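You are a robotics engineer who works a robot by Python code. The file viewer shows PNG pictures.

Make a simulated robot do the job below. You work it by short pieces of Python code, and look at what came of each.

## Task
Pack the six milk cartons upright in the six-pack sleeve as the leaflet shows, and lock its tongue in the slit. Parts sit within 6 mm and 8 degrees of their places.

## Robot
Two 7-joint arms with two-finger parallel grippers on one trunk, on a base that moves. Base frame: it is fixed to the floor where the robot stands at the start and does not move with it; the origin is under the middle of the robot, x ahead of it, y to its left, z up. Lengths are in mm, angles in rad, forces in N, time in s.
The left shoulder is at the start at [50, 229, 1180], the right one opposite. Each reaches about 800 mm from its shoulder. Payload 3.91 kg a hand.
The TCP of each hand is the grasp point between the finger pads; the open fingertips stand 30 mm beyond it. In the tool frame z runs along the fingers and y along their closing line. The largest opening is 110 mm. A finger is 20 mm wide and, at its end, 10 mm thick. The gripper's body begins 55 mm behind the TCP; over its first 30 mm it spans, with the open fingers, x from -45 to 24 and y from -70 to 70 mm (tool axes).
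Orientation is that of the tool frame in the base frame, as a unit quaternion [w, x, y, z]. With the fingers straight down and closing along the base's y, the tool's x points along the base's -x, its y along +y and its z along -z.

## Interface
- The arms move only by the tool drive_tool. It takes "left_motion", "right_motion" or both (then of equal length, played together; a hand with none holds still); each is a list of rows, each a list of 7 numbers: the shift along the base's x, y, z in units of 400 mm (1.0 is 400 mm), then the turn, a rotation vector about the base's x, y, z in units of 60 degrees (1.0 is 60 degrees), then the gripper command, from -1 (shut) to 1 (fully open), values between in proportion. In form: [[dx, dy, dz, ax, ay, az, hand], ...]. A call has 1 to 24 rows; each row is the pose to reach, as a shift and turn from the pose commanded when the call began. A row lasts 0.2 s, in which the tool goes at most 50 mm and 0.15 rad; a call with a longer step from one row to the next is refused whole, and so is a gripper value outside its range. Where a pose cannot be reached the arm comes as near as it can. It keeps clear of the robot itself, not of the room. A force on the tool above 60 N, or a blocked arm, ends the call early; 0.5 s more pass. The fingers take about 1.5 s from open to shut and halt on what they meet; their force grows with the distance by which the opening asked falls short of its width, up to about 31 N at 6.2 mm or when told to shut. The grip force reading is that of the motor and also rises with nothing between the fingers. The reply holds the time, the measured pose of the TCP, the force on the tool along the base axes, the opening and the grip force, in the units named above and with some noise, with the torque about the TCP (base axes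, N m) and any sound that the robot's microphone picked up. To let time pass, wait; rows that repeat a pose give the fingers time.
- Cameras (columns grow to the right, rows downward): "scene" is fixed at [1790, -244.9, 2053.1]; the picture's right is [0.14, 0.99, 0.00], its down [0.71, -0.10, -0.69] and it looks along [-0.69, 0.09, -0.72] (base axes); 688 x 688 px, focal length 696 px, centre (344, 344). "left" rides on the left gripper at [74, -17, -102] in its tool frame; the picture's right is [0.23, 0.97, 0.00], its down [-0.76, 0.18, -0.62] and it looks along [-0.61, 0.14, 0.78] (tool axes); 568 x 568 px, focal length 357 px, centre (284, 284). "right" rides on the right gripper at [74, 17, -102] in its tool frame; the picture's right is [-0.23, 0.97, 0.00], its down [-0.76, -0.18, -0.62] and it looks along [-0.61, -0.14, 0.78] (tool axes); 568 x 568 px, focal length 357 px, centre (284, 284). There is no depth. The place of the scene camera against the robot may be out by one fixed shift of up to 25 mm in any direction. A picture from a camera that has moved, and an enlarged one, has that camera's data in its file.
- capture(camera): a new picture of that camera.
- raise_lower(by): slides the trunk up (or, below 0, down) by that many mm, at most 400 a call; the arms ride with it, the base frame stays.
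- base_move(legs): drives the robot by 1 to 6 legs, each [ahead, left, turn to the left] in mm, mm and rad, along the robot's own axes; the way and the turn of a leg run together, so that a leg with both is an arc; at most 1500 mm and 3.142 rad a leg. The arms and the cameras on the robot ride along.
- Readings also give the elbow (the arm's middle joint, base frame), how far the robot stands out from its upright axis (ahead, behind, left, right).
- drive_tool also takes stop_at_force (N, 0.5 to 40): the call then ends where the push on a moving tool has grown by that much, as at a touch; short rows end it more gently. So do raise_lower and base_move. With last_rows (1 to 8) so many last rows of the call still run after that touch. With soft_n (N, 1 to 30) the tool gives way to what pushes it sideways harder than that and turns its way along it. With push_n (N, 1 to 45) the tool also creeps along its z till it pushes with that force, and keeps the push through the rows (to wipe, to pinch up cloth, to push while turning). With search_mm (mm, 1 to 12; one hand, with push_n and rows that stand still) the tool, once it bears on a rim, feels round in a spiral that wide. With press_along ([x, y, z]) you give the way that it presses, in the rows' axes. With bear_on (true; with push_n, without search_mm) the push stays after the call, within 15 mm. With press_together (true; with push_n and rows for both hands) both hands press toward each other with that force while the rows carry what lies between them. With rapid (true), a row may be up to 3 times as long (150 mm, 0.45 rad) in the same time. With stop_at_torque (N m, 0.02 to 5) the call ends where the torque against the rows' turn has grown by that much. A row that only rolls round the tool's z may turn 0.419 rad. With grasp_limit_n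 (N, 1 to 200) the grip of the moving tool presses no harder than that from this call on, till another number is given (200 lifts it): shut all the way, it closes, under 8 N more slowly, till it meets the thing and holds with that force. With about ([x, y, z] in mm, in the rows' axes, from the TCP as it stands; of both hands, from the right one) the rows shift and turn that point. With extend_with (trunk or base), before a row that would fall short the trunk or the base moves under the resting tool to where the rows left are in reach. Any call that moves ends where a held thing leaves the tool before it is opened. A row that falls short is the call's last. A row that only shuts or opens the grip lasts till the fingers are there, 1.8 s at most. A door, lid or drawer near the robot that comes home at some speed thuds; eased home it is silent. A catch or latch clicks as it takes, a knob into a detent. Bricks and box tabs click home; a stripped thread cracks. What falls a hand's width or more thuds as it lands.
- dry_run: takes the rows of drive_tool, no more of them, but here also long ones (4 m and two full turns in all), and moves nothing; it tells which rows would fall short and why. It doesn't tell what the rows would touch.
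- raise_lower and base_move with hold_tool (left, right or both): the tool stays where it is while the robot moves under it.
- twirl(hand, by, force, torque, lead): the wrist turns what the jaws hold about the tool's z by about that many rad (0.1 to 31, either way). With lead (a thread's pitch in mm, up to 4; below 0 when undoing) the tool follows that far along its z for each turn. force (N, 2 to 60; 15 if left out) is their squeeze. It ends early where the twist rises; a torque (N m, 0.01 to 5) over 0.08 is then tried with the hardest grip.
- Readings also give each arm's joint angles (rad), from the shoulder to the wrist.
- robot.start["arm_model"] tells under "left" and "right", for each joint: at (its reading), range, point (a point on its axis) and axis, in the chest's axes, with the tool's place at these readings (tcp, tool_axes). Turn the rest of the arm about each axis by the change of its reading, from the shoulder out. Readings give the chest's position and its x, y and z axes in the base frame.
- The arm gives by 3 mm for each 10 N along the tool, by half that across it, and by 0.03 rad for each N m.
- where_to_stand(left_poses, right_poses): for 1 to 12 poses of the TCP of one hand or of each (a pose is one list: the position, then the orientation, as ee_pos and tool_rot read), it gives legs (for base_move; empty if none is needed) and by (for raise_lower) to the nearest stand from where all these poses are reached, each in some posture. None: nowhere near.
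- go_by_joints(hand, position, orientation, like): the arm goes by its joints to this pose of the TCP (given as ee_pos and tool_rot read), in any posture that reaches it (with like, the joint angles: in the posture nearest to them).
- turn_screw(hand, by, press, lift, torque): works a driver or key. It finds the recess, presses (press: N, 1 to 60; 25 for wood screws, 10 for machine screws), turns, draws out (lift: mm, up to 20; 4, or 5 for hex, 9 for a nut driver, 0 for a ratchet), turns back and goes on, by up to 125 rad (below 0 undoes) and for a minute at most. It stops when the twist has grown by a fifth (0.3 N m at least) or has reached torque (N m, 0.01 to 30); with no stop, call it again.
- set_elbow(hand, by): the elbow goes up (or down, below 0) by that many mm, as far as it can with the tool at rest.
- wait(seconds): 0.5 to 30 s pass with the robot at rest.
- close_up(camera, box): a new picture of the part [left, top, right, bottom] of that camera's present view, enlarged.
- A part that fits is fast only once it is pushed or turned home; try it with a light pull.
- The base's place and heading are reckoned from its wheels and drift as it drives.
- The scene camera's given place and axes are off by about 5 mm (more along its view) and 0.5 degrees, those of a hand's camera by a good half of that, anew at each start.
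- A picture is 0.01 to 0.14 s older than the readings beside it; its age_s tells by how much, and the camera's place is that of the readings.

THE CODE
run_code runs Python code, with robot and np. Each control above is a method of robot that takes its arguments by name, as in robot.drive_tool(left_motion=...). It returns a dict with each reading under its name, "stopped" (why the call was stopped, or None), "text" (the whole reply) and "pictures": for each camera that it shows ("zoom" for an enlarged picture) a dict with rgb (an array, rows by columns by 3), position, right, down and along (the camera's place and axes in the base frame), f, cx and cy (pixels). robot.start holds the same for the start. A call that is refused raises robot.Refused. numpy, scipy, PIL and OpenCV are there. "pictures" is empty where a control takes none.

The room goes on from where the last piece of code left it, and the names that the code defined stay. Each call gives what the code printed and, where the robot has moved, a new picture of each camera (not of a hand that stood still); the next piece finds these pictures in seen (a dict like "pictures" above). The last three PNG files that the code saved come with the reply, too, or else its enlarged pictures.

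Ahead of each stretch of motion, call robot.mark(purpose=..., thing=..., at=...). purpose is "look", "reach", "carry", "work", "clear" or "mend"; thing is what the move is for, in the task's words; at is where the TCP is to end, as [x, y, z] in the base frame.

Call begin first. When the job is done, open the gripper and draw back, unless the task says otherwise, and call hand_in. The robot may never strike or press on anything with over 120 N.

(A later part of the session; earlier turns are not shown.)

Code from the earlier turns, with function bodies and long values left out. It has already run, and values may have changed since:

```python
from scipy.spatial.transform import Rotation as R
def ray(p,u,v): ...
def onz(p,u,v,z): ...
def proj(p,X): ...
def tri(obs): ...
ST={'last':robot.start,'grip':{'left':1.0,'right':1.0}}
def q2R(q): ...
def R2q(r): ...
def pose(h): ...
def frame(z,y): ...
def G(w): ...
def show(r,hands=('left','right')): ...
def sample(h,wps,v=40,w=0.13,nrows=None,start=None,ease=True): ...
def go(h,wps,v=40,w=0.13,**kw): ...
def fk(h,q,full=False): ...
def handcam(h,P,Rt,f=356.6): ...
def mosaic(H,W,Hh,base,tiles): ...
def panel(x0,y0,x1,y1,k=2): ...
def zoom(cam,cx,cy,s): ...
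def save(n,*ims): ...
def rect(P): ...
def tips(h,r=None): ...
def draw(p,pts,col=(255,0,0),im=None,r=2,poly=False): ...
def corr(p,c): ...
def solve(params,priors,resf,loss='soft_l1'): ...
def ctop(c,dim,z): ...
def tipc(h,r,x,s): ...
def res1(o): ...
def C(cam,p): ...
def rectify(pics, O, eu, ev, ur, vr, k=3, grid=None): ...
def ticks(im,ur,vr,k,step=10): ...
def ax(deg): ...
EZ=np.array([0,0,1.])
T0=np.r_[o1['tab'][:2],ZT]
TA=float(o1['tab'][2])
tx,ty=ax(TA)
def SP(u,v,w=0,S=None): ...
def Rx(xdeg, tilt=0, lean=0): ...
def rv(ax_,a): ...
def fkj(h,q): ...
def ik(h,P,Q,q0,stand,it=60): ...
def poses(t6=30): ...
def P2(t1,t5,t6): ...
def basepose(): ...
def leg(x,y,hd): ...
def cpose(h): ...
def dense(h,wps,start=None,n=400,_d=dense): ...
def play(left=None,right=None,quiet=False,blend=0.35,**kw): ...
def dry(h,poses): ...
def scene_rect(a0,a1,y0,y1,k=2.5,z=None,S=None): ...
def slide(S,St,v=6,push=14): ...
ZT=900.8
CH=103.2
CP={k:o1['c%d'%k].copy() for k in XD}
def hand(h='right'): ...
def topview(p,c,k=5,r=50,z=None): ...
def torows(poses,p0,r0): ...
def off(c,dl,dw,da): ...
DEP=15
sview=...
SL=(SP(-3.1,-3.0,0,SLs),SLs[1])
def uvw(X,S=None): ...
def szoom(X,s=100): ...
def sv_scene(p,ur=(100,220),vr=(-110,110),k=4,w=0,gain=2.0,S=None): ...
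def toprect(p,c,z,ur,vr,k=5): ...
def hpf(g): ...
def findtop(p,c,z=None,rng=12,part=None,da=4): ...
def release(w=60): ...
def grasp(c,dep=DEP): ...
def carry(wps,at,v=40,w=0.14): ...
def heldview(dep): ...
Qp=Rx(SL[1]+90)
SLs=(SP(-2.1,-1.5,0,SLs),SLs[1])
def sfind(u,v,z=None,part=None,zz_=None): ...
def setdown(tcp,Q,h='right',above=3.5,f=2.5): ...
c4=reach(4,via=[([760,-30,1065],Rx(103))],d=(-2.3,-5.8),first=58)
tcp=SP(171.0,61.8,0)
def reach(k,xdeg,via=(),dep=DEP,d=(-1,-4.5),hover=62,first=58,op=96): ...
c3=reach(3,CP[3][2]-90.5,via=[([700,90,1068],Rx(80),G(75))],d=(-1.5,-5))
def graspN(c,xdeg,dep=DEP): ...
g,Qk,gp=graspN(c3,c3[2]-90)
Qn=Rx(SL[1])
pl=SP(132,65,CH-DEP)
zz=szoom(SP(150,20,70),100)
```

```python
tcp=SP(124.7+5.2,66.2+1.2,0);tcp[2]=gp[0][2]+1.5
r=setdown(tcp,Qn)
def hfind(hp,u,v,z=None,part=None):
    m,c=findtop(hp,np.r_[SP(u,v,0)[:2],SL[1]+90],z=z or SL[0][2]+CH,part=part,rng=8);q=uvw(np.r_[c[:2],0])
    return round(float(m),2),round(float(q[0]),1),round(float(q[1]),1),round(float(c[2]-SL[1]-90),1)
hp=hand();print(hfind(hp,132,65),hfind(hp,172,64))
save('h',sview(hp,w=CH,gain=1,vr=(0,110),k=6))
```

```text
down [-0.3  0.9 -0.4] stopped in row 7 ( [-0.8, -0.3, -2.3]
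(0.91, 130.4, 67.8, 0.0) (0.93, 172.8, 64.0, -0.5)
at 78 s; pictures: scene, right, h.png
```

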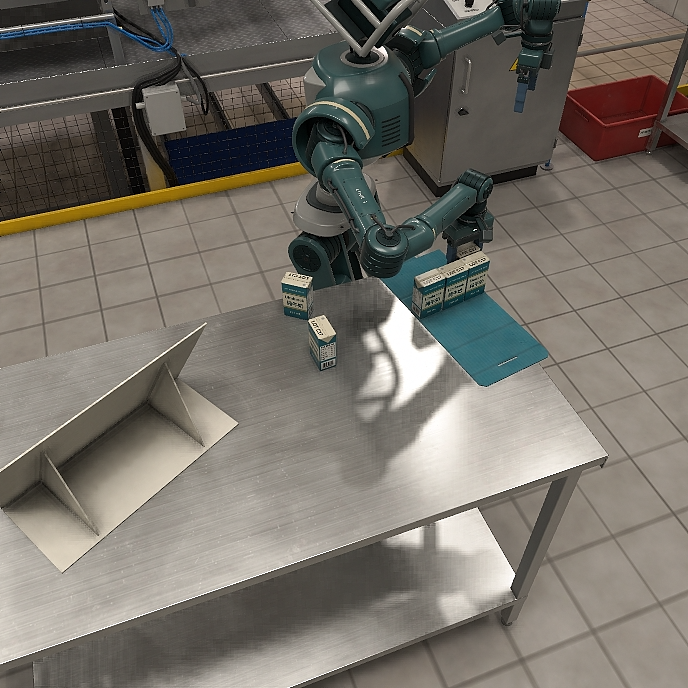

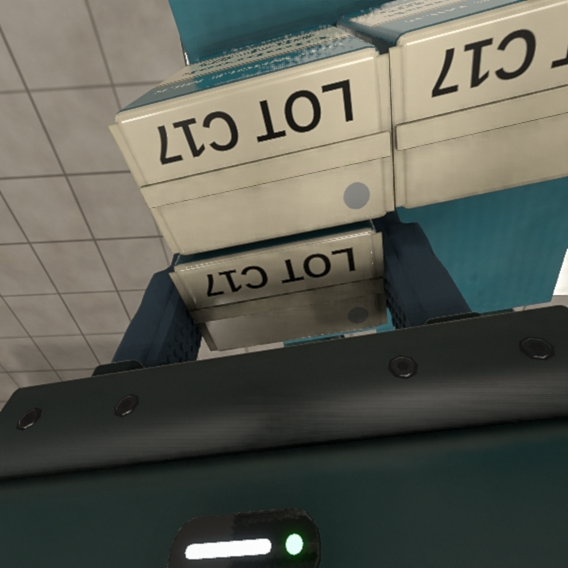

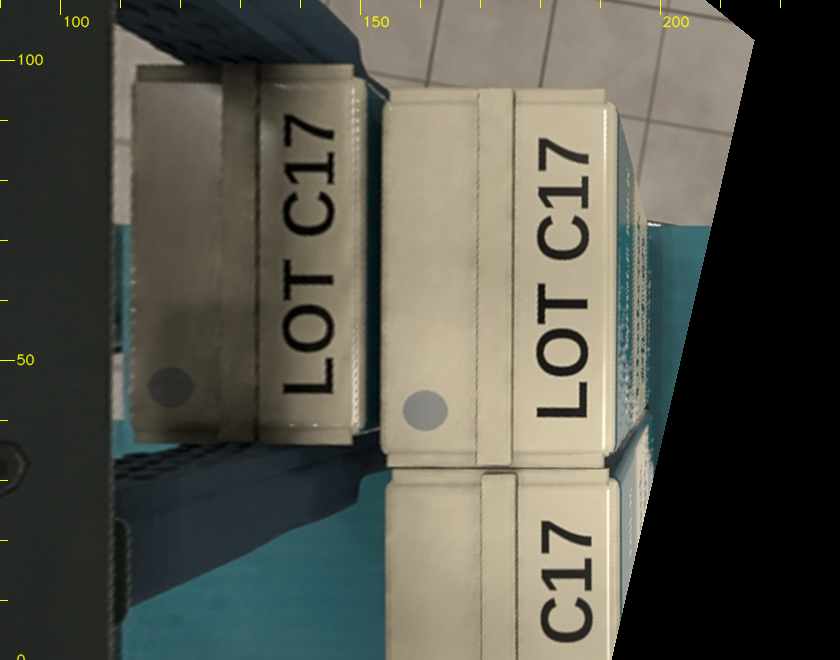

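```python
eu,ev=ax(SL[1])
p,Q=pose('right')[0],Qn
ST['cmd']['right']=(p,cpose('right')[1])
r=play(right=[(p+0.9*eu-1.1*ev,Q,-1),(p+1.8*eu-2.2*ev,Q,-1),(p+1.8*eu-2.2*ev-0.6*EZ,Q,-1)])
hp=hand();print(hfind(hp,132,65),hfind(hp,172,64))
```

```text
right err [-1.1 -0.5  1. ] [0.0, 0.0, -0.1]
t 78.4 stopped None
right [540.3 216.5 988.6] F [-1.9  0.1  0.1] w 62.9 gf 18.7 j [1.25, 0.84, -1.43, 2.14, -1.8, 1.6, 1.91]
(0.89, 131.4, 65.8, 0.0) (0.93, 172.4, 64.2, 0.0)
at 78 s; pictures: scene
```

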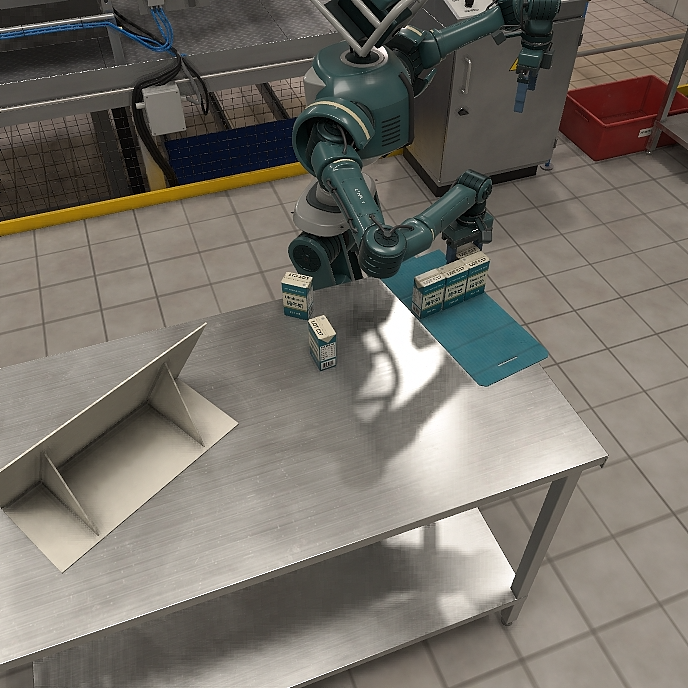

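```python
release(80)
c2=reach(2,CP[2][2]+89.5,via=[([650,20,1064],Rx(62),G(90))],d=(-3,-3.8))
g,Qk,gp=graspN(c2,c2[2]+90)
pl=SP(132,-65,CH-DEP)
r=carry([(g+[0,0,25],Qk),(SP(128,-185,CH-DEP+40),Rx(55)),(SP(116,-100,CH-DEP+30),Rx(27)),(SP(124,-65,CH-DEP+14),Qn)],pl)
hp=hand();zt_=pose('right')[0][2]+ZT+CH-gp[0][2]
print('tcp',uvw(pose('right')[0]),hfind(hp,124,-65,z=zt_),hfind(hp,172,-63))
save('h',sview(hp,w=CH,gain=1,vr=(-110,10),k=5),sview(hp,w=zt_-SL[0][2],gain=1,vr=(-110,10),k=5))
```

```text
15 every row is in reach
right err [ 0.2 -2.1  1.7] [0.14, 0.18, -0.07]
t 82.6 stopped None
right [ 746.2 -150.1 1052.7] F [-0.1  0.   0.1] w 95.9 gf 0.1 j [1.34, 2.27, -1.46, 2.15, -1.48, 1.43, -0.95]
found 0.96 [ 746.6 -148.5   15.5] [-2.5 -4.3 -0.5]
right err [ 0.2  1.3 -1.4] [0.14, 0.18, -0.07]
t 84.9 stopped None
right [ 746.8 -147.2  987.6] F [0.7 0.  0.2] w 62.9 gf 18.6 j [1.33, 2.21, -1.68, 2.13, -1.61, 1.24, -0.91]
13 right hand would fall short: row 7, 8, 9, 10, 11, 12 (row 7: joint 4 at its end (1 is at the shoulder); short by 6.0 mm and 0.017 rad; another posture of the arm reaches the last pose; with extend_with the robot looks for a place from which the rows are in reach)
Traceback (most recent call last):
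  File "code38", line 6, in <module>
    r=carry([(g+[0,0,25],Qk),(SP(128,-185,CH-DEP+40),Rx(55)),(SP(116,-100,CH-DEP+30),Rx(27)),(SP(124,-65,CH-DEP+14),Qn)],pl)
  File "code30", line 10, in carry
    path=sample('right',wps,v=v,w=w);d=dry('right',path);print(len(path),d);assert 'every' in d
                                                                                   ^^^^^^^^^^^^
AssertionError
at 85 s; pictures: scene, right, h.png
```

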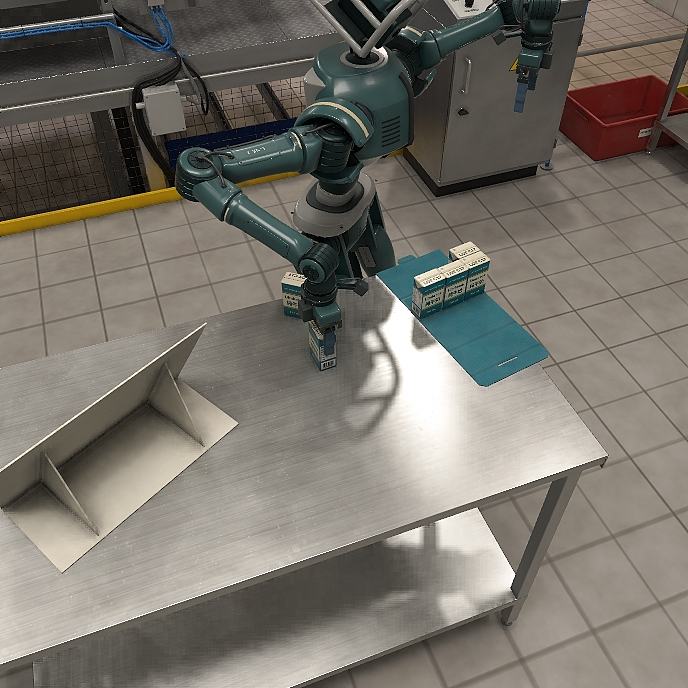

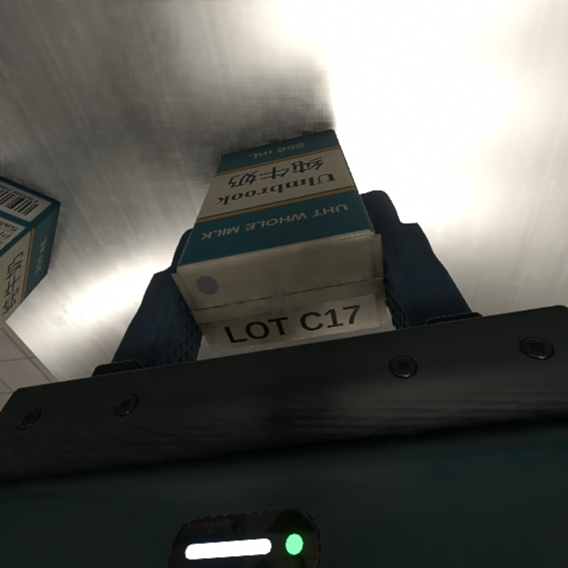

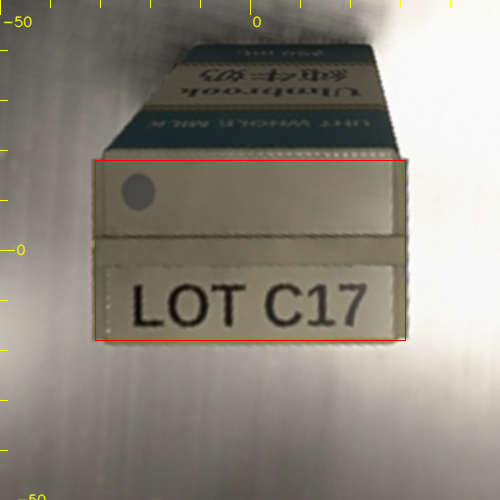

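```python
r=carry([(g+[0,0,30],Qk),(SP(195,-190,CH-DEP+105),Rx(65)),(SP(160,-110,CH-DEP+124),Rx(36)),(SP(122,-66,CH-DEP+100),Qn),(SP(124,-65,CH-DEP+14),Qn)],pl)
hp=hand();zt_=pose('right')[0][2]+ZT+CH-gp[0][2]
print('tcp',uvw(pose('right')[0]),hfind(hp,124,-65,z=zt_),hfind(hp,172,-63))
save('h',sview(hp,w=CH,gain=1,vr=(-110,10),k=5),sview(hp,w=zt_-SL[0][2],gain=1,vr=(-110,10),k=5))
```

```text
15 every row is in reach
right err [ 1.3 -0.5 -0.3] [-0.42, 0.38, -0.21]
t 88.4 stopped None
right [ 584.7   92.1 1004.2] F [-0.6 -0.1 -2.7] w 62.9 gf 18.6 j [1.04, 1.33, -1.25, 2.45, -1.79, 1.54, 1.74]
tcp [125.  -65.9 101.9] (0.79, 126.2, -67.0, 0.0) (0.93, 173.0, -63.2, 0.0)
at 88 s; pictures: scene, right, h.png
```

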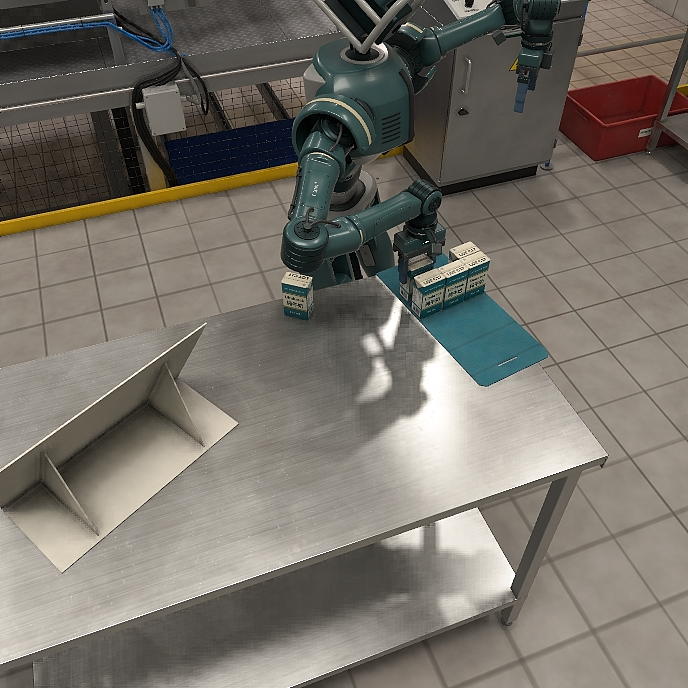

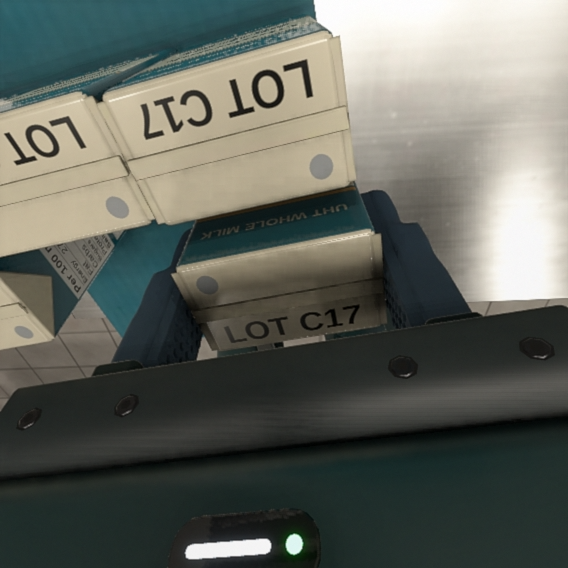

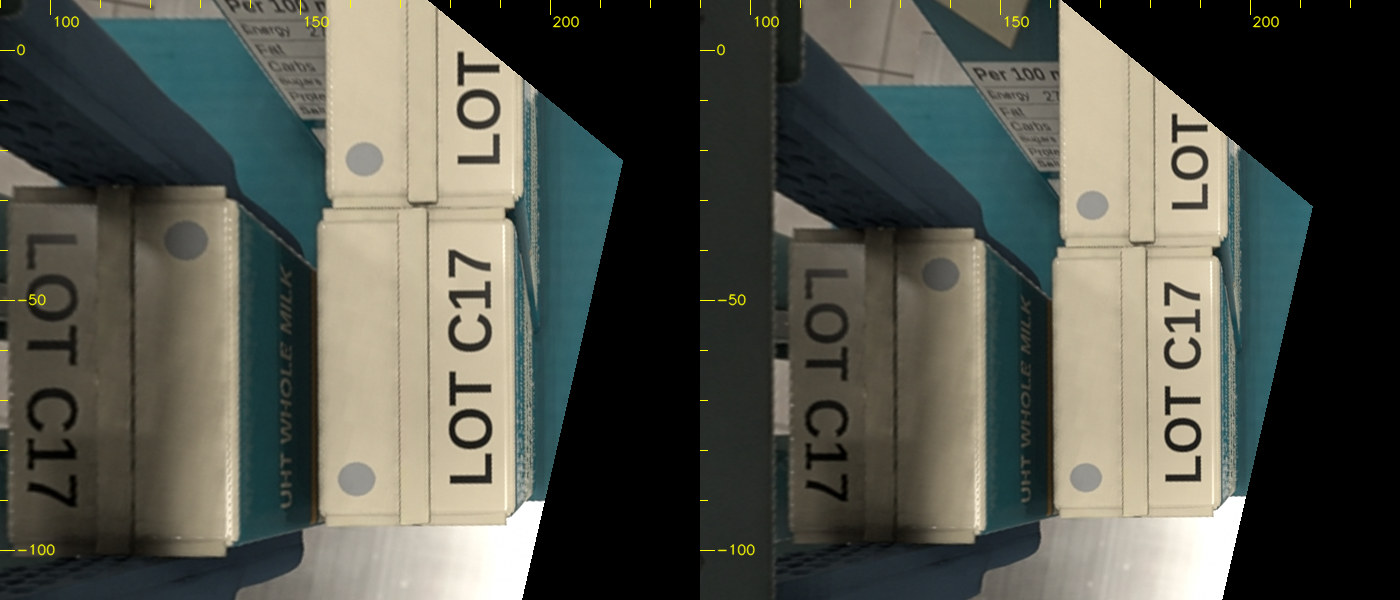

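```python
tcp=SP(125+5.6,-65.9+1.4,0);tcp[2]=gp[0][2]+1.5
r=setdown(tcp,Qn)
hp=hand();print(hfind(hp,132,-65),hfind(hp,172,-63))
save('h',sview(hp,w=CH,gain=1,vr=(-110,50),k=5))
```

```text
down [0.9 0.7 2.2] stopped in row 7 ( [0.8, 1.0, -3.4]
(0.71, 128.4, -63.6, 0.0) (0.85, 171.2, -62.4, 0.5)
at 90 s; pictures: scene, right, h.png
```

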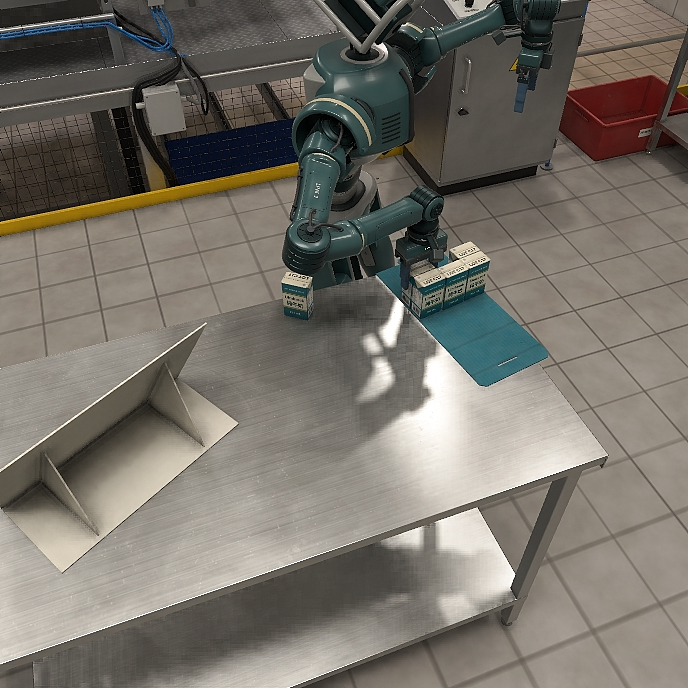

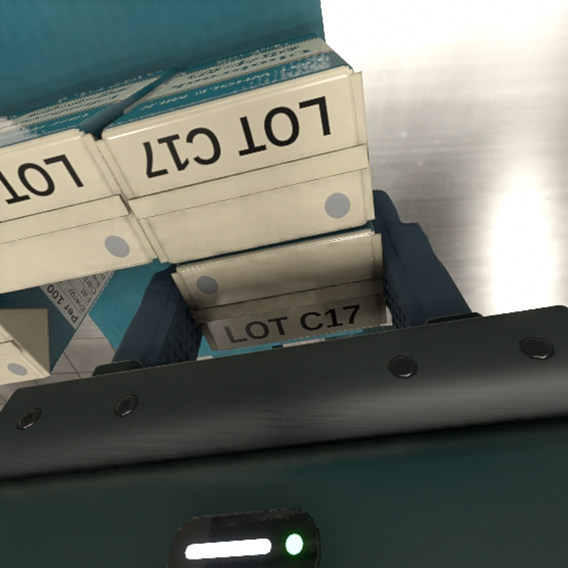

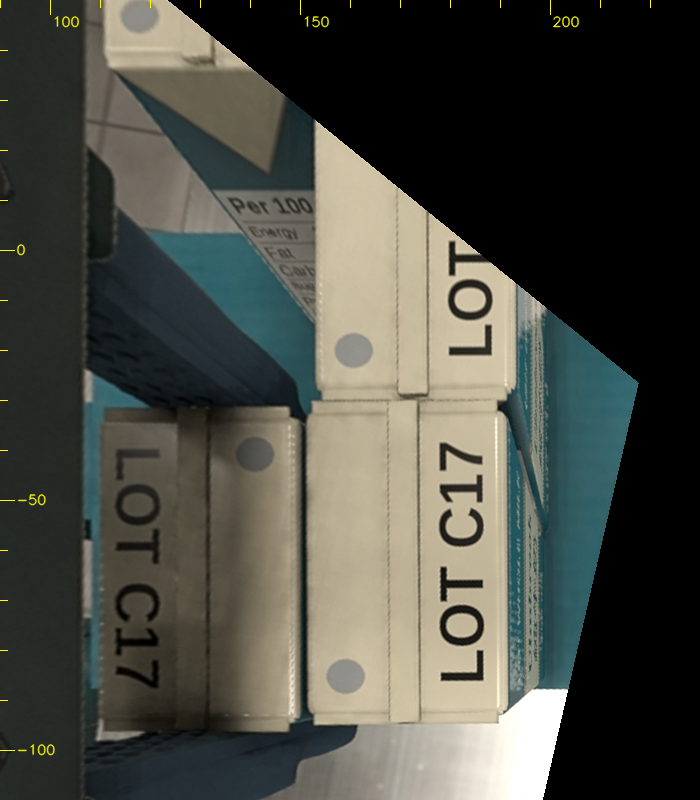

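```python
def DV(u,v,w):
    e1,e2=ax(SL[1]);return u*e1+v*e2+w*EZ
def rodpose(P2,rho,op,vtip,cam=1):
    a=np.radians(rho);c=np.array([np.cos(a),np.sin(a)]);n=np.array([-np.sin(a),np.cos(a)])
    m=np.array(P2)+c*op/2-n*10;x=DV(n[0],0,n[1])*cam;z=DV(0,-1,0)
    return SP(m[0],vtip+30,m[1]),frame(z,np.cross(z,x))
def fwd(pitch,cam=1):
    # fingers along +u, pitched down; closing line in the u-w plane; camera toward cam*v
    a=np.radians(pitch);z=DV(np.cos(a),0,-np.sin(a));x=DV(0,cam,0);return frame(z,np.cross(z,x))
def LP(cam):
    o={}
    for rho in(0,45,88):
        a=np.radians(rho);o['L%d'%rho]=rodpose((194.3+96*np.cos(a),96*np.sin(a)),rho,64,82 if rho==0 else 40,cam)
    o['L120']=rodpose((195.8,92),120,64,30,cam);o['L155']=rodpose((195.8,86),155,64,30,cam);return o
def RP(cam):
    return {'flap':(SP(85,-20,145),fwd(90,cam)),'p45':(SP(-30,0,80),fwd(45,cam)),'pinch':(SP(-35,0,0),fwd(0,cam)),'b55':(SP(-20,0,29),fwd(55,cam)),'bent':(SP(12,0,33),fwd(112,cam)),'under':(SP(-20,45,-20),fwd(0,cam)),'shut':(SP(78,45,100),fwd(15,cam))}
def chain(h,PS,st,q):
    out=[];wm=9;we=0;mind=1e9
    for n,(p,Q) in PS.items():
        q,e,m,pts=ik(h,p,Q,q,st,45);wr=R.from_euler('z',-st[2],degrees=True).apply(pts[5]-[st[0],st[1],0]);el=R.from_euler('z',-st[2],degrees=True).apply(pts[3]-[st[0],st[1],0])
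        out.append((n,round(e),np.round(q,1).tolist(),np.round(wr).tolist(),np.round(el).tolist()));wm=min(wm,m.min());we=max(we,e)
    return wm,we,out
for a_,b_,hd,zc in((-330,-110,-45,1240),(-250,-250,-50,1240),(-330,-200,-40,1240),(-200,-300,-60,1240),(-380,-100,-25,1240),(-300,-230,-45,1200)):
    c=T0+a_*tx-b_*ty;st=(c[0],c[1],TA+hd,zc);s_=''
    for h,F in(('left',LP),('right',RP)):
        for cam in(1,-1):
            best=max((chain(h,F(cam),st,[1.0,0.6,-1.0,1.5,j5,1.2,j7]) for j5,j7 in((-1.2,0),(-1.2,2),(-1.2,-2))),key=lambda t:t[0]-t[1])
            s_+=' %s%+d m%.2f e%.0f |'%(h,cam,best[0],best[1])
    print(a_,b_,hd,zc,s_)
```

```text
-330 -110 -45 1240  left+1 m0.24 e0 | left-1 m0.43 e0 | right+1 m0.06 e0 | right-1 m0.07 e0 |
-250 -250 -50 1240  left+1 m0.14 e0 | left-1 m0.43 e0 | right+1 m0.37 e0 | right-1 m0.37 e0 |
-330 -200 -40 1240  left+1 m0.36 e0 | left-1 m0.64 e0 | right+1 m0.31 e0 | right-1 m0.31 e0 |
-200 -300 -60 1240  left+1 m0.00 e0 | left-1 m0.34 e0 | right+1 m0.00 e34 | right-1 m0.40 e0 |
-380 -100 -25 1240  left+1 m0.00 e177 | left-1 m0.49 e0 | right+1 m0.00 e10 | right-1 m0.00 e8 |
-300 -230 -45 1200  left+1 m0.26 e0 | left-1 m0.47 e0 | right+1 m0.32 e0 | right-1 m0.32 e0 |
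at 90 s; pictures: none, as the robot has not moved
```

```python
for a_,b_,hd,zc in((-310,-220,-43,1240),):
    c=T0+a_*tx-b_*ty;st=(c[0],c[1],TA+hd,zc);print(np.round(st))
    for h,F in(('left',LP),('right',RP)):
        for cam in(1,-1):
            for j5,j7 in((-1.2,0),(-1.2,2),(-1.2,-2)):
                m,e,out=chain(h,F(cam),st,[1.0,0.6,-1.0,1.5,j5,1.2,j7])
                if e<1 and m>0.2:
                    print(h,cam,round(m,2));[print('   ',*o) for o in out];break
```

```text
[  88.  388.  -31. 1240.]
left 1 0.29
    L0 0 [0.2, 0.4, -0.1, 1.2, -0.9, 0.7, -1.8] [406.0, 380.0, 892.0] [115.0, 357.0, 964.0]
    L45 0 [0.2, 0.5, -0.2, 1.6, -1.3, 0.5, -2.1] [421.0, 330.0, 986.0] [122.0, 361.0, 968.0]
    L88 0 [0.1, 0.6, -0.4, 1.9, -1.9, 0.2, -2.1] [370.0, 264.0, 1030.0] [106.0, 402.0, 988.0]
    L120 0 [0.2, 0.6, -0.5, 1.9, -2.3, 0.2, -2.3] [366.0, 242.0, 1027.0] [115.0, 404.0, 992.0]
    L155 0 [0.2, 0.6, -0.6, 1.9, -2.6, 0.1, -2.7] [355.0, 228.0, 1011.0] [111.0, 403.0, 990.0]
left -1 0.59
    L0 0 [0.3, 0.7, -0.6, 1.2, -0.1, 0.6, 0.8] [406.0, 380.0, 892.0] [135.0, 425.0, 1014.0]
    L45 0 [0.3, 0.8, -0.6, 1.6, -0.4, 0.3, 0.4] [421.0, 330.0, 986.0] [143.0, 436.0, 1028.0]
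    L88 0 [0.3, 0.8, -0.7, 1.9, -0.7, -0.1, 0.0] [370.0, 264.0, 1030.0] [136.0, 453.0, 1043.0]
    L120 0 [0.5, 0.9, -0.9, 1.9, -0.9, -0.2, -0.3] [366.0, 242.0, 1027.0] [154.0, 454.0, 1053.0]
    L155 0 [0.5, 0.9, -1.1, 1.9, -1.1, -0.3, -0.7] [355.0, 228.0, 1011.0] [166.0, 456.0, 1062.0]
right 1 0.32
    flap 0 [1.6, 0.2, -1.6, 1.2, -1.5, 1.5, -1.4] [518.0, -4.0, 1237.0] [359.0, -260.0, 1245.0]
    p45 0 [1.1, 0.9, -1.5, 2.1, -2.3, 0.7, -1.1] [350.0, -190.0, 1117.0] [234.0, -465.0, 1155.0]
    pinch 0 [0.5, 0.9, -1.4, 1.7, -2.2, -0.5, -1.7] [314.0, -238.0, 902.0] [159.0, -450.0, 1050.0]
    b55 0 [0.6, 0.7, -1.0, 2.0, -2.3, 1.2, -1.4] [372.0, -162.0, 1087.0] [207.0, -409.0, 1041.0]
    bent 0 [1.4, 0.1, -1.8, 1.2, -1.6, 1.7, -1.4] [501.0, 6.0, 1111.0] [356.0, -245.0, 1190.0]
    under 0 [0.4, 0.7, -1.3, 1.7, -2.3, -0.4, -1.8] [287.0, -199.0, 882.0] [139.0, -424.0, 1015.0]
    shut 0 [0.2, 0.2, -0.6, 2.0, -2.5, 0.7, -1.9] [350.0, -116.0, 1051.0] [126.0, -285.0, 944.0]
right -1 0.32
    flap 0 [1.6, 0.2, -1.6, 1.2, -1.5, 1.5, 1.7] [518.0, -4.0, 1237.0] [359.0, -259.0, 1246.0]
    p45 0 [1.1, 0.9, -1.5, 2.1, -2.3, 0.8, 2.0] [350.0, -190.0, 1117.0] [230.0, -464.0, 1146.0]
    pinch 0 [0.5, 0.9, -1.4, 1.7, -2.2, -0.5, 1.4] [313.0, -238.0, 902.0] [161.0, -450.0, 1052.0]
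    b55 0 [0.6, 0.7, -0.9, 2.0, -2.3, 1.2, 1.7] [372.0, -162.0, 1087.0] [204.0, -407.0, 1037.0]
    bent 0 [1.4, 0.1, -1.8, 1.2, -1.6, 1.7, 1.8] [501.0, 7.0, 1111.0] [356.0, -245.0, 1189.0]
    under 0 [0.4, 0.7, -1.3, 1.7, -2.2, -0.4, 1.3] [287.0, -199.0, 882.0] [141.0, -425.0, 1017.0]
    shut 0 [0.2, 0.2, -0.5, 2.0, -2.5, 0.8, 1.2] [350.0, -116.0, 1052.0] [119.0, -273.0, 940.0]
at 90 s; pictures: none, as the robot has not moved
```

```python
p=pose('right')[0];ST['cmd']['right']=(p,cpose('right')[1])
r=play(right=[(p-0.4*ev-1.3*EZ,Qn,-1),(p-0.7*ev-2.4*EZ,Qn,-1),(p-0.7*ev-2.4*EZ,Qn,-1)])
release(78)
p,Q=cpose('right')
r=go('right',[(p+[0,0,72],Q)],v=30)
hp=hand();print('R',hfind(hp,132,-65),'A',hfind(hp,172,-63),'B',hfind(hp,172,0))
zz=szoom(SP(150,0,50),100);print([sfind(u,v) for u,v in((172,-63),(172,1),(172,64),(132,65),(132,-65))])
robot.mark(purpose='reach',thing='milk carton',at=[float(CP[1][0]),float(CP[1][1]),989.])
def drive(x,y,hd):
    r=robot.base_move(legs=[leg(x,y,hd)]);ST['last']=r;ST['cmd']={};show(r);print(basepose());return r
r=drive(165,130,12)
```

```text
right err [-0.3  0.9  1.1] [0.16, -0.2, -0.1]
t 90.9 stopped None
right [589.9  96.8 990. ] F [1.4 0.  1.1] w 62.9 gf 18.4 j [1.01, 1.32, -1.27, 2.43, -1.84, 1.51, 1.72]
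right err [-1.  -1.6 -3.3] [0.07, -0.09, -0.08]
t 93.1 stopped None
right [ 589.    94.7 1058.2] F [-0.2 -0.2  0. ] w 77.8 gf 0.0 j [1.16, 1.34, -1.13, 2.46, -1.6, 1.67, 1.73]
R (0.91, 131.2, -65.0, 0.0) A (0.93, 172.6, -62.4, 0.0) B (0.91, 174.2, 1.0, 0.0)
[(0.77, np.float64(172.2), np.float64(-62.4), np.float64(0.5)), (0.84, np.float64(173.4), np.float64(0.6), np.float64(0.5)), (0.83, np.float64(172.4), np.float64(63.6), np.float64(0.0)), (0.87, np.float64(131.6), np.float64(65.0), np.float64(0.0)), (0.66, np.float64(131.2), np.float64(-65.2), np.float64(0.5))]
t 95.7 stopped None
left [ 518.2  351.9 1265.6] F [ 0.3  0.5 -0.8] w 109.9 gf 0.0 j [1.93, 0.68, -1.33, 1.83, -1.16, 1.94, -1.88]
right [ 501.1  -80.9 1056.4] F [-0.7 -0.6 -0.1] w 77.8 gf 0.1 j [1.16, 1.33, -1.13, 2.46, -1.6, 1.67, 1.73]
(166.1, 128.5, np.float64(11.098684038262288), 1246.6)
at 96 s; pictures: scene, right, left, 170_zoom.png
```

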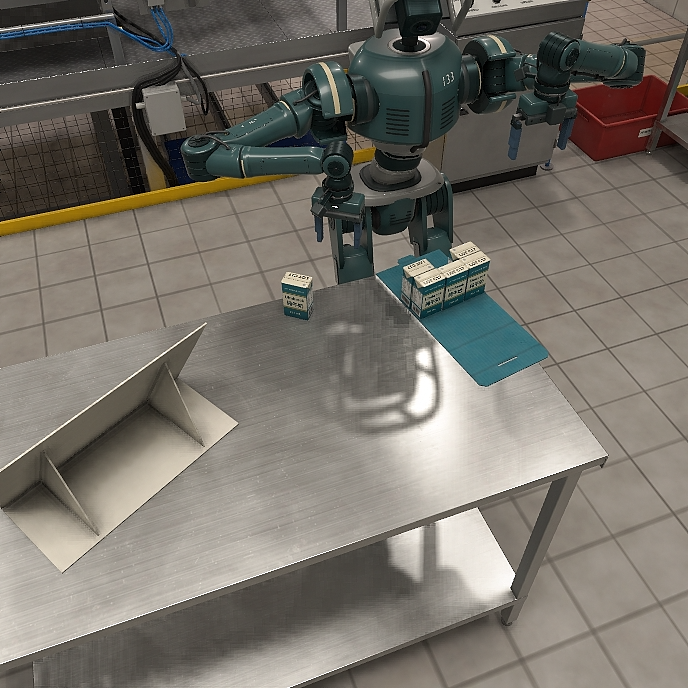

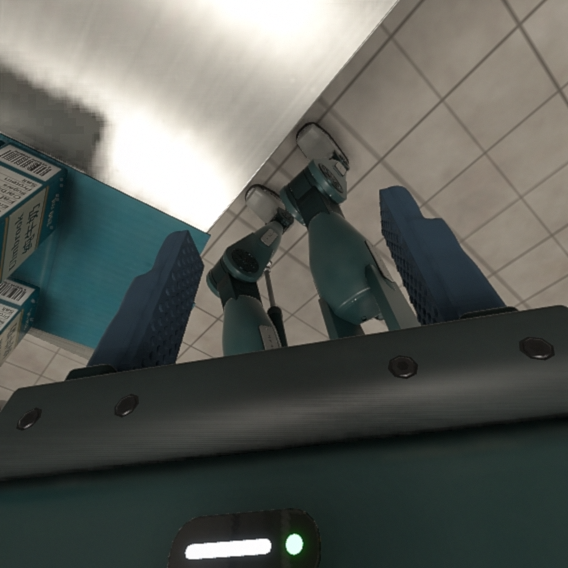

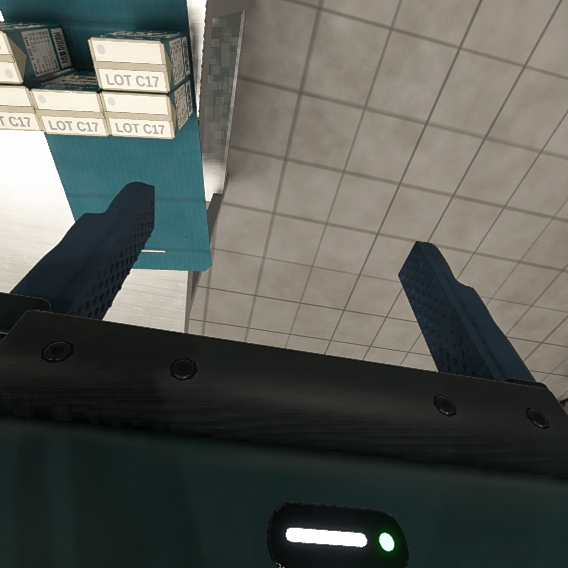

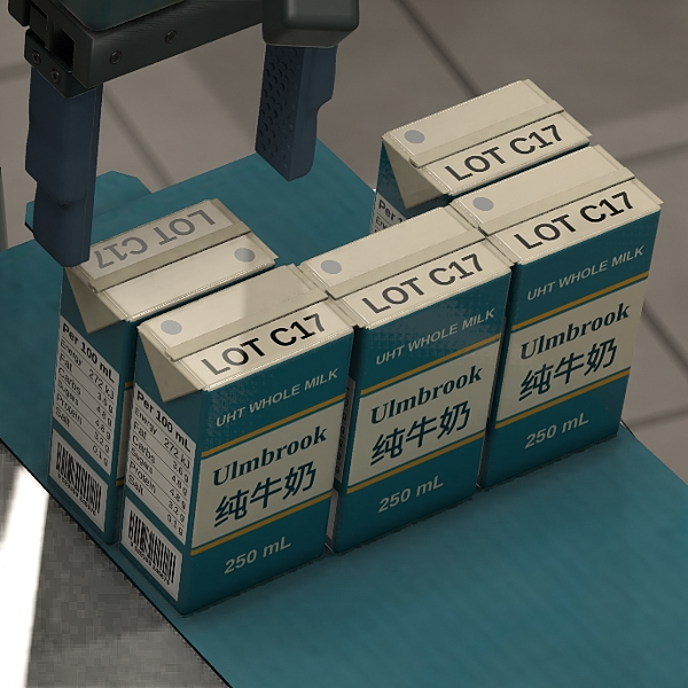

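```python
hl=hand('left');print('left cam',[hfind(hl,u,v) for u,v in((172,1),(172,64),(132,65))])
p,Q=cpose('right');DP1=-3
g=np.r_[CP[1][:2]+[-3,-3],ZT+CH-DP1];Qk=Rx(CP[1][2])
path=sample('right',[(g+[0,0,48],Qk,G(74))],v=30,w=0.14);dd=dry('right',path);print(dd);assert 'every' in dd
play(right=path);hh=hand();m,c1=findtop(hh,np.r_[g[:2],CP[1][2]]);print('found',round(m,2),c1,c1-CP[1]);save('h',topview(hh,c1))
assert m>0.75
g,Qk,gp=grasp(c1,DP1)
Qp=Rx(SL[1]+90);pl=SP(117,0,CH-DP1)
r=carry([(g+[0,0,22],Qk),(SP(66,-130,CH-DP1+32),Rx(100)),(SP(66,-30,CH-DP1+22),Qp),(SP(82,0,CH-DP1+10),Qp)],pl,v=36)
hp=hand();zt_=pose('right')[0][2]+ZT+CH-gp[0][2]
print('tcp',uvw(pose('right')[0]),hfind(hp,82,0,z=zt_),hfind(hp,132,65),hfind(hp,132,-65),hfind(hp,173,0))
save('h',sview(hp,w=CH,gain=1,ur=(50,200),k=4),sview(hp,w=zt_-SL[0][2],gain=1,ur=(50,200),k=4))
zz=szoom(SP(130,0,70),100);print(sfind(82,0,z=zt_,part=(-29,0)));save('z',zz,sv_scene(zz,ur=(50,200),w=zt_-SLs[0][2],gain=1))
```

```text
left cam [(0.72, 174.8, -1.0, 0.0), (0.7, 174.6, 62.2, -1.0), (0.68, 134.0, 63.8, -0.5)]
every row is in reach
right err [0.5 0.6 0.4] [0.06, -0.1, 0.15]
t 98.5 stopped None
right [ 588.9 -185.4 1055.4] F [-0.6 -0.3  0. ] w 74.3 gf 0.0 j [1.09, 1.49, -1.08, 2.08, -1.6, 1.6, -0.34]
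found 0.94 [ 588.1 -189.3   63.4] [-3.3 -6.2  0. ]
right err [-0.7  0.1  0.5] [-0.04, -0.16, 0.24]
t 100.8 stopped None
right [ 587.4 -189.2 1007.5] F [-0.7  1.1  0.3] w 39.9 gf 18.4 j [1.0, 1.49, -1.14, 2.07, -1.68, 1.46, -0.34]
12 every row is in reach
right err [0.5 0.9 1.1] [-0.09, 0.06, -0.13]
t 103.7 stopped None
right [ 520.7  138.2 1019.6] F [ 0.1  0.  -2.4] w 39.9 gf 18.1 j [1.27, 0.48, -1.39, 2.06, -1.78, 1.73, -0.21]
tcp [ 82.8   0.7 117.3] (0.91, 85.4, 2.6, 0.0) (0.29, 133.6, 63.0, -0.5) (0.15, 123.5, -57.8, 4.0) (0.41, 174.8, -2.0, -0.5)
(0.85, np.float64(85.6), np.float64(3.0), np.float64(0.5))
at 104 s; pictures: scene, right, h.png, z.png
```

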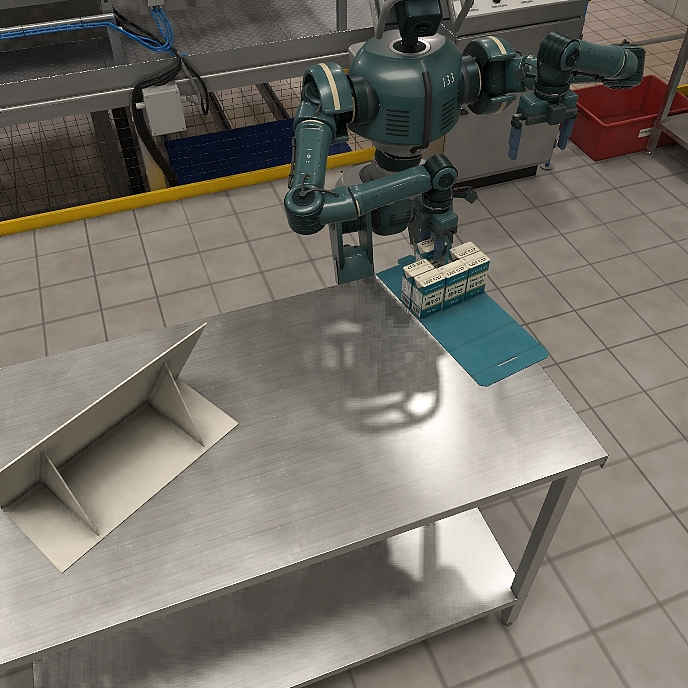

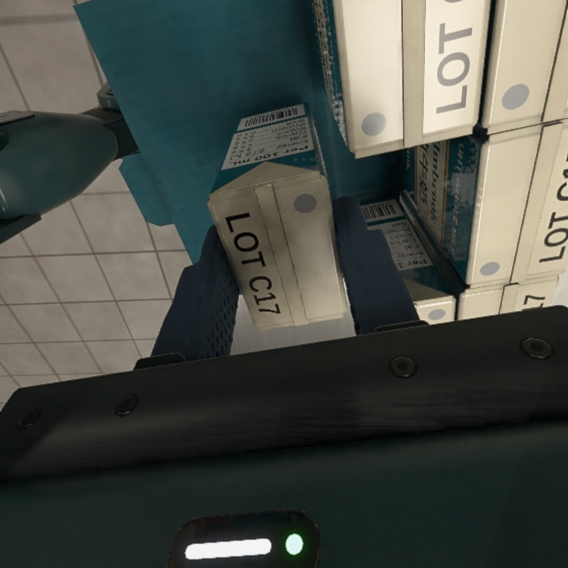

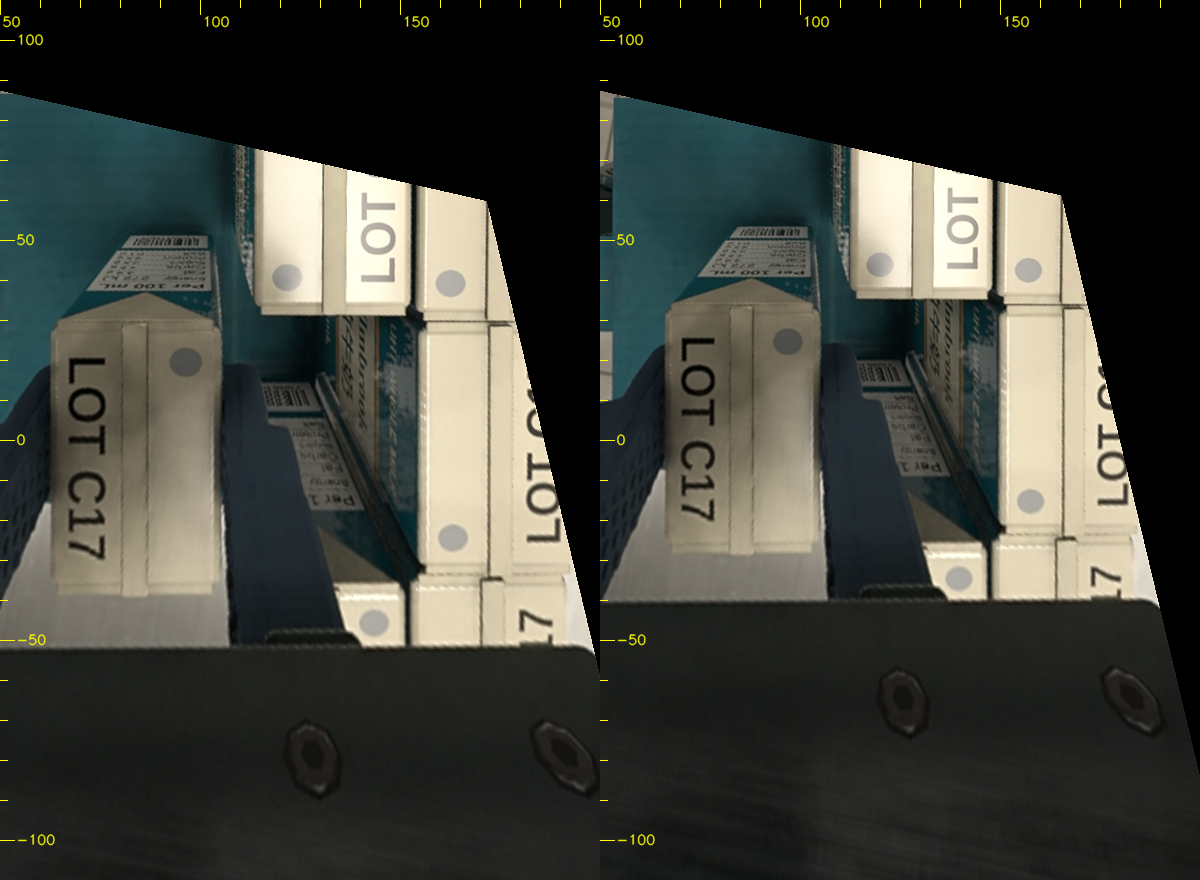

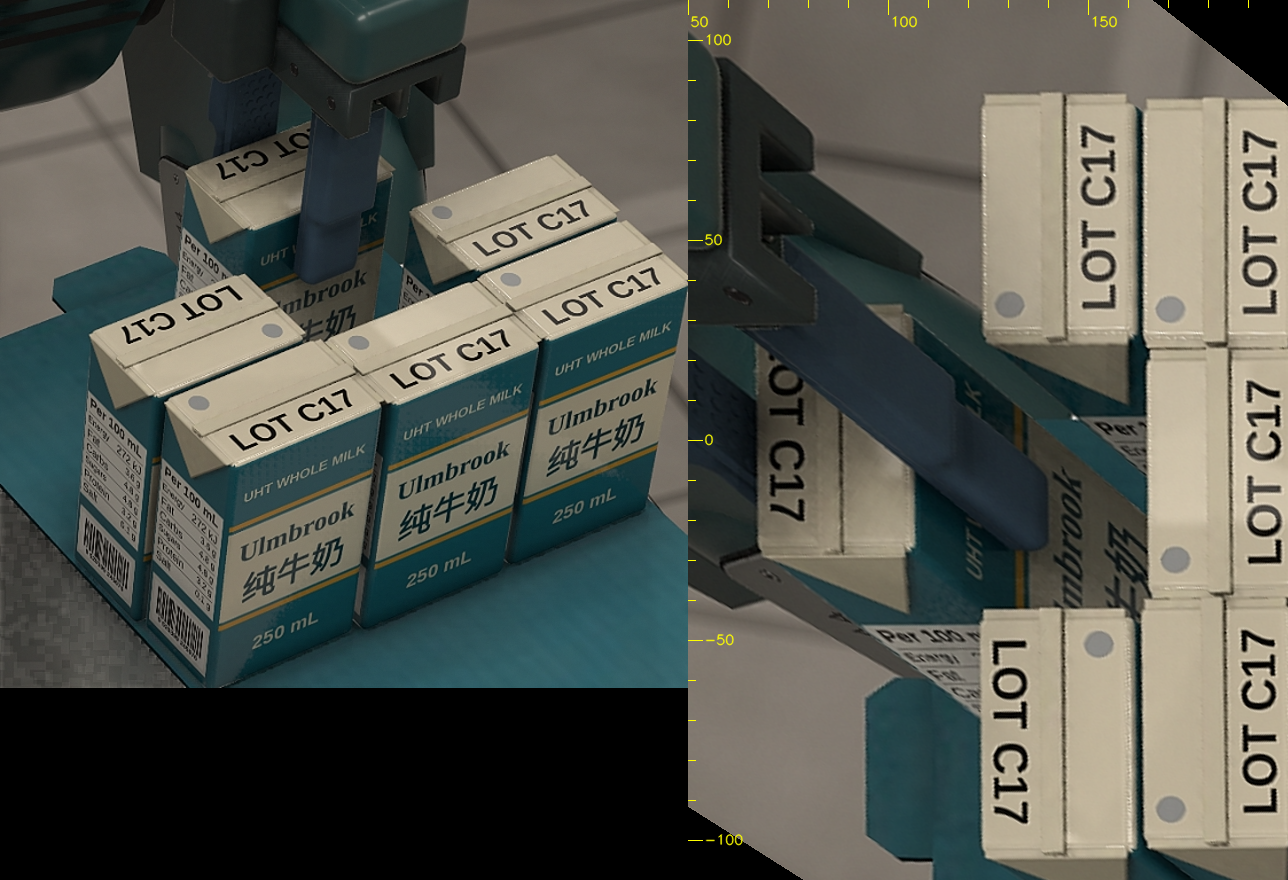

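```python
p=pose('right')[0];ST['cmd']['right']=(p,cpose('right')[1]);z0=gp[0][2]+1.5
a_=p-4.0*ev;a_[2]=z0+7
b_=a_+32.5*eu;b_[2]=z0+3.5
path=[(p-2*ev-2*EZ,Qp,-1),(a_,Qp,-1),(a_+2*eu,Qp,-1)]+[(a_+(b_-a_)*t,Qp,-1) for t in np.linspace(.2,1,6)]+[(np.r_[b_[:2],z0+dz],Qp,-1) for dz in(1.5,0,-1.5)]
r=play(right=path,stop_at_force=3)
hp=hand();print('tcp',uvw(pose('right')[0]),z0-SL[0][2],hfind(hp,118,-2))
save('h',sview(hp,w=CH,gain=1,ur=(70,200),vr=(-80,80),k=5))
```

```text
right err [-0.7  0.2  1.8] [-0.09, 0.06, -0.13]
t 106.8 stopped stopped in row 12 (right hand): the force on the tool changed by as much as was asked; the commanded pose now lies on the row's line, as far along as the tool got
right [ 551.6  146.8 1009.3] F [ 0.6  0.1 -2.4] w 39.9 gf 18.4 j [1.27, 0.46, -1.4, 1.95, -1.8, 1.7, -0.31]
tcp [114.7  -2.8 107. ] 106.70000000000005 (0.94, 114.8, -4.2, 0.0)
at 107 s; pictures: scene, right, h.png
```

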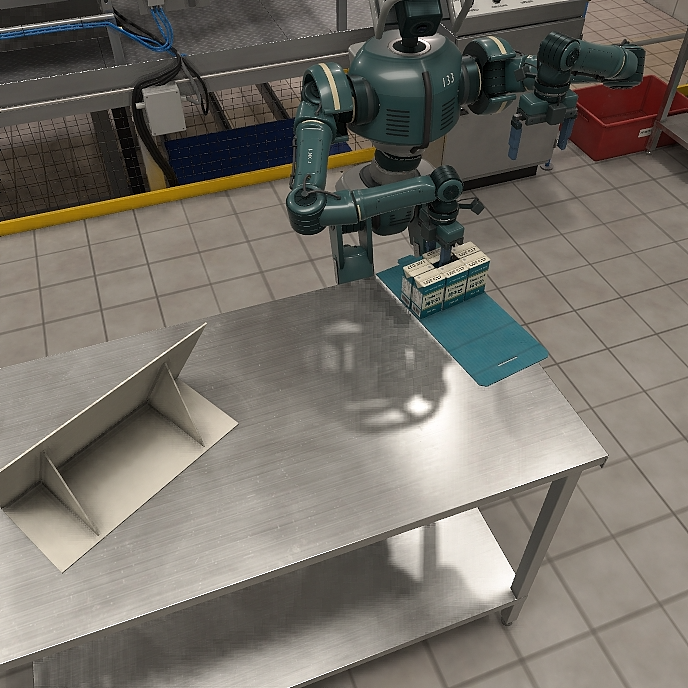

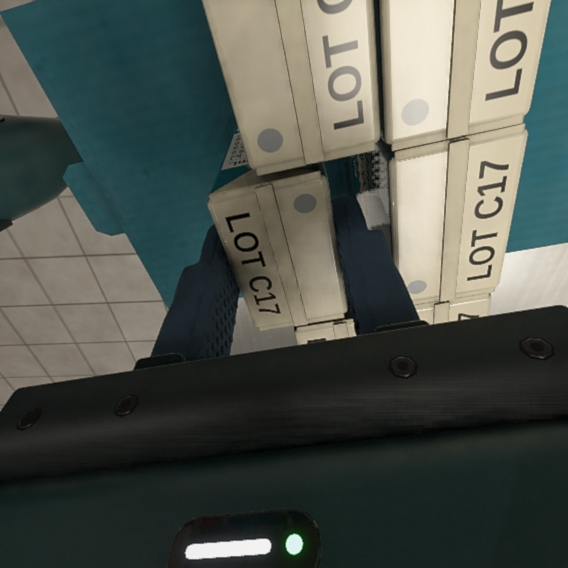

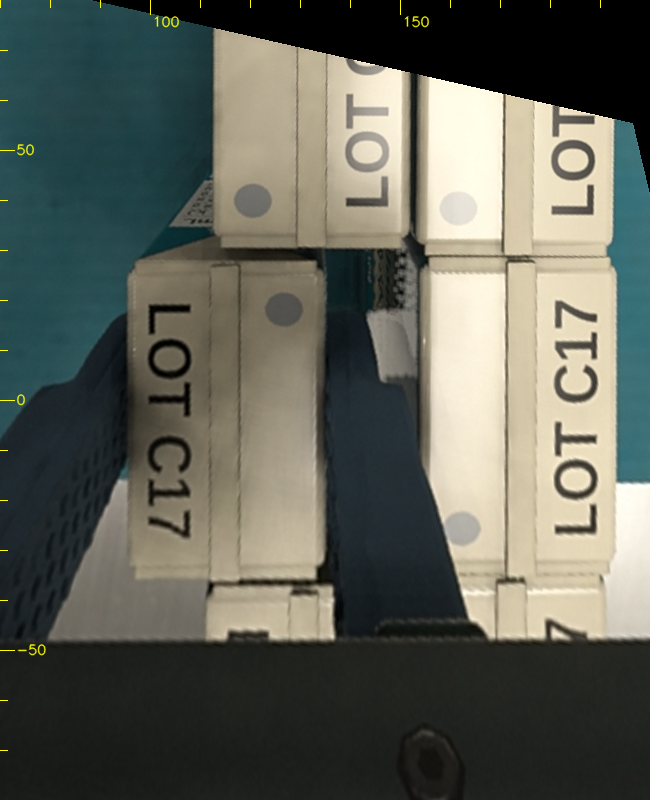

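```python
p=pose('right')[0];ST['cmd']['right']=(p,cpose('right')[1])
robot.mark(purpose='clear',thing='milk carton',at=list(map(float,p+[0,0,36])))
play(right=[(p-0.8*EZ,Qp,-1),(p-0.8*EZ,Qp,G(47))],quiet=True)
robot.mark(purpose='reach',thing='milk carton',at=list(map(float,SP(144.3,-3,63))))
path=sample('right',[(p+[0,0,38],Qp,G(47))],v=18)
q1=SP(144.3,-3,146)
path+=[(path[-1][0]+(q1-path[-1][0])*t,Qp,G(47+62*t)) for t in(.2,.4,.6,.8,1)]+[(q1-3*EZ,Qp,G(109))]
r=play(right=path)
hp=hand();print('tcp',uvw(pose('right')[0]),hfind(hp,115,-3),hfind(hp,174,-3))
save('h',sview(hp,w=CH,gain=1,ur=(70,220),vr=(-80,80),k=5))
```

```text
right err [ 1.1 -0.4  0.6] [-0.13, 0.22, -0.13]
t 109.8 stopped None
right [ 580.2  157.3 1045.9] F [ 0.2  0.2 -0.3] w 109.4 gf 0.1 j [1.37, 0.42, -1.37, 1.83, -1.71, 1.73, -0.38]
tcp [145.1  -3.8 143.6] (0.94, 114.0, -3.6, -0.5) (0.7, 173.2, -2.8, 0.0)
at 110 s; pictures: scene, right, h.png
```

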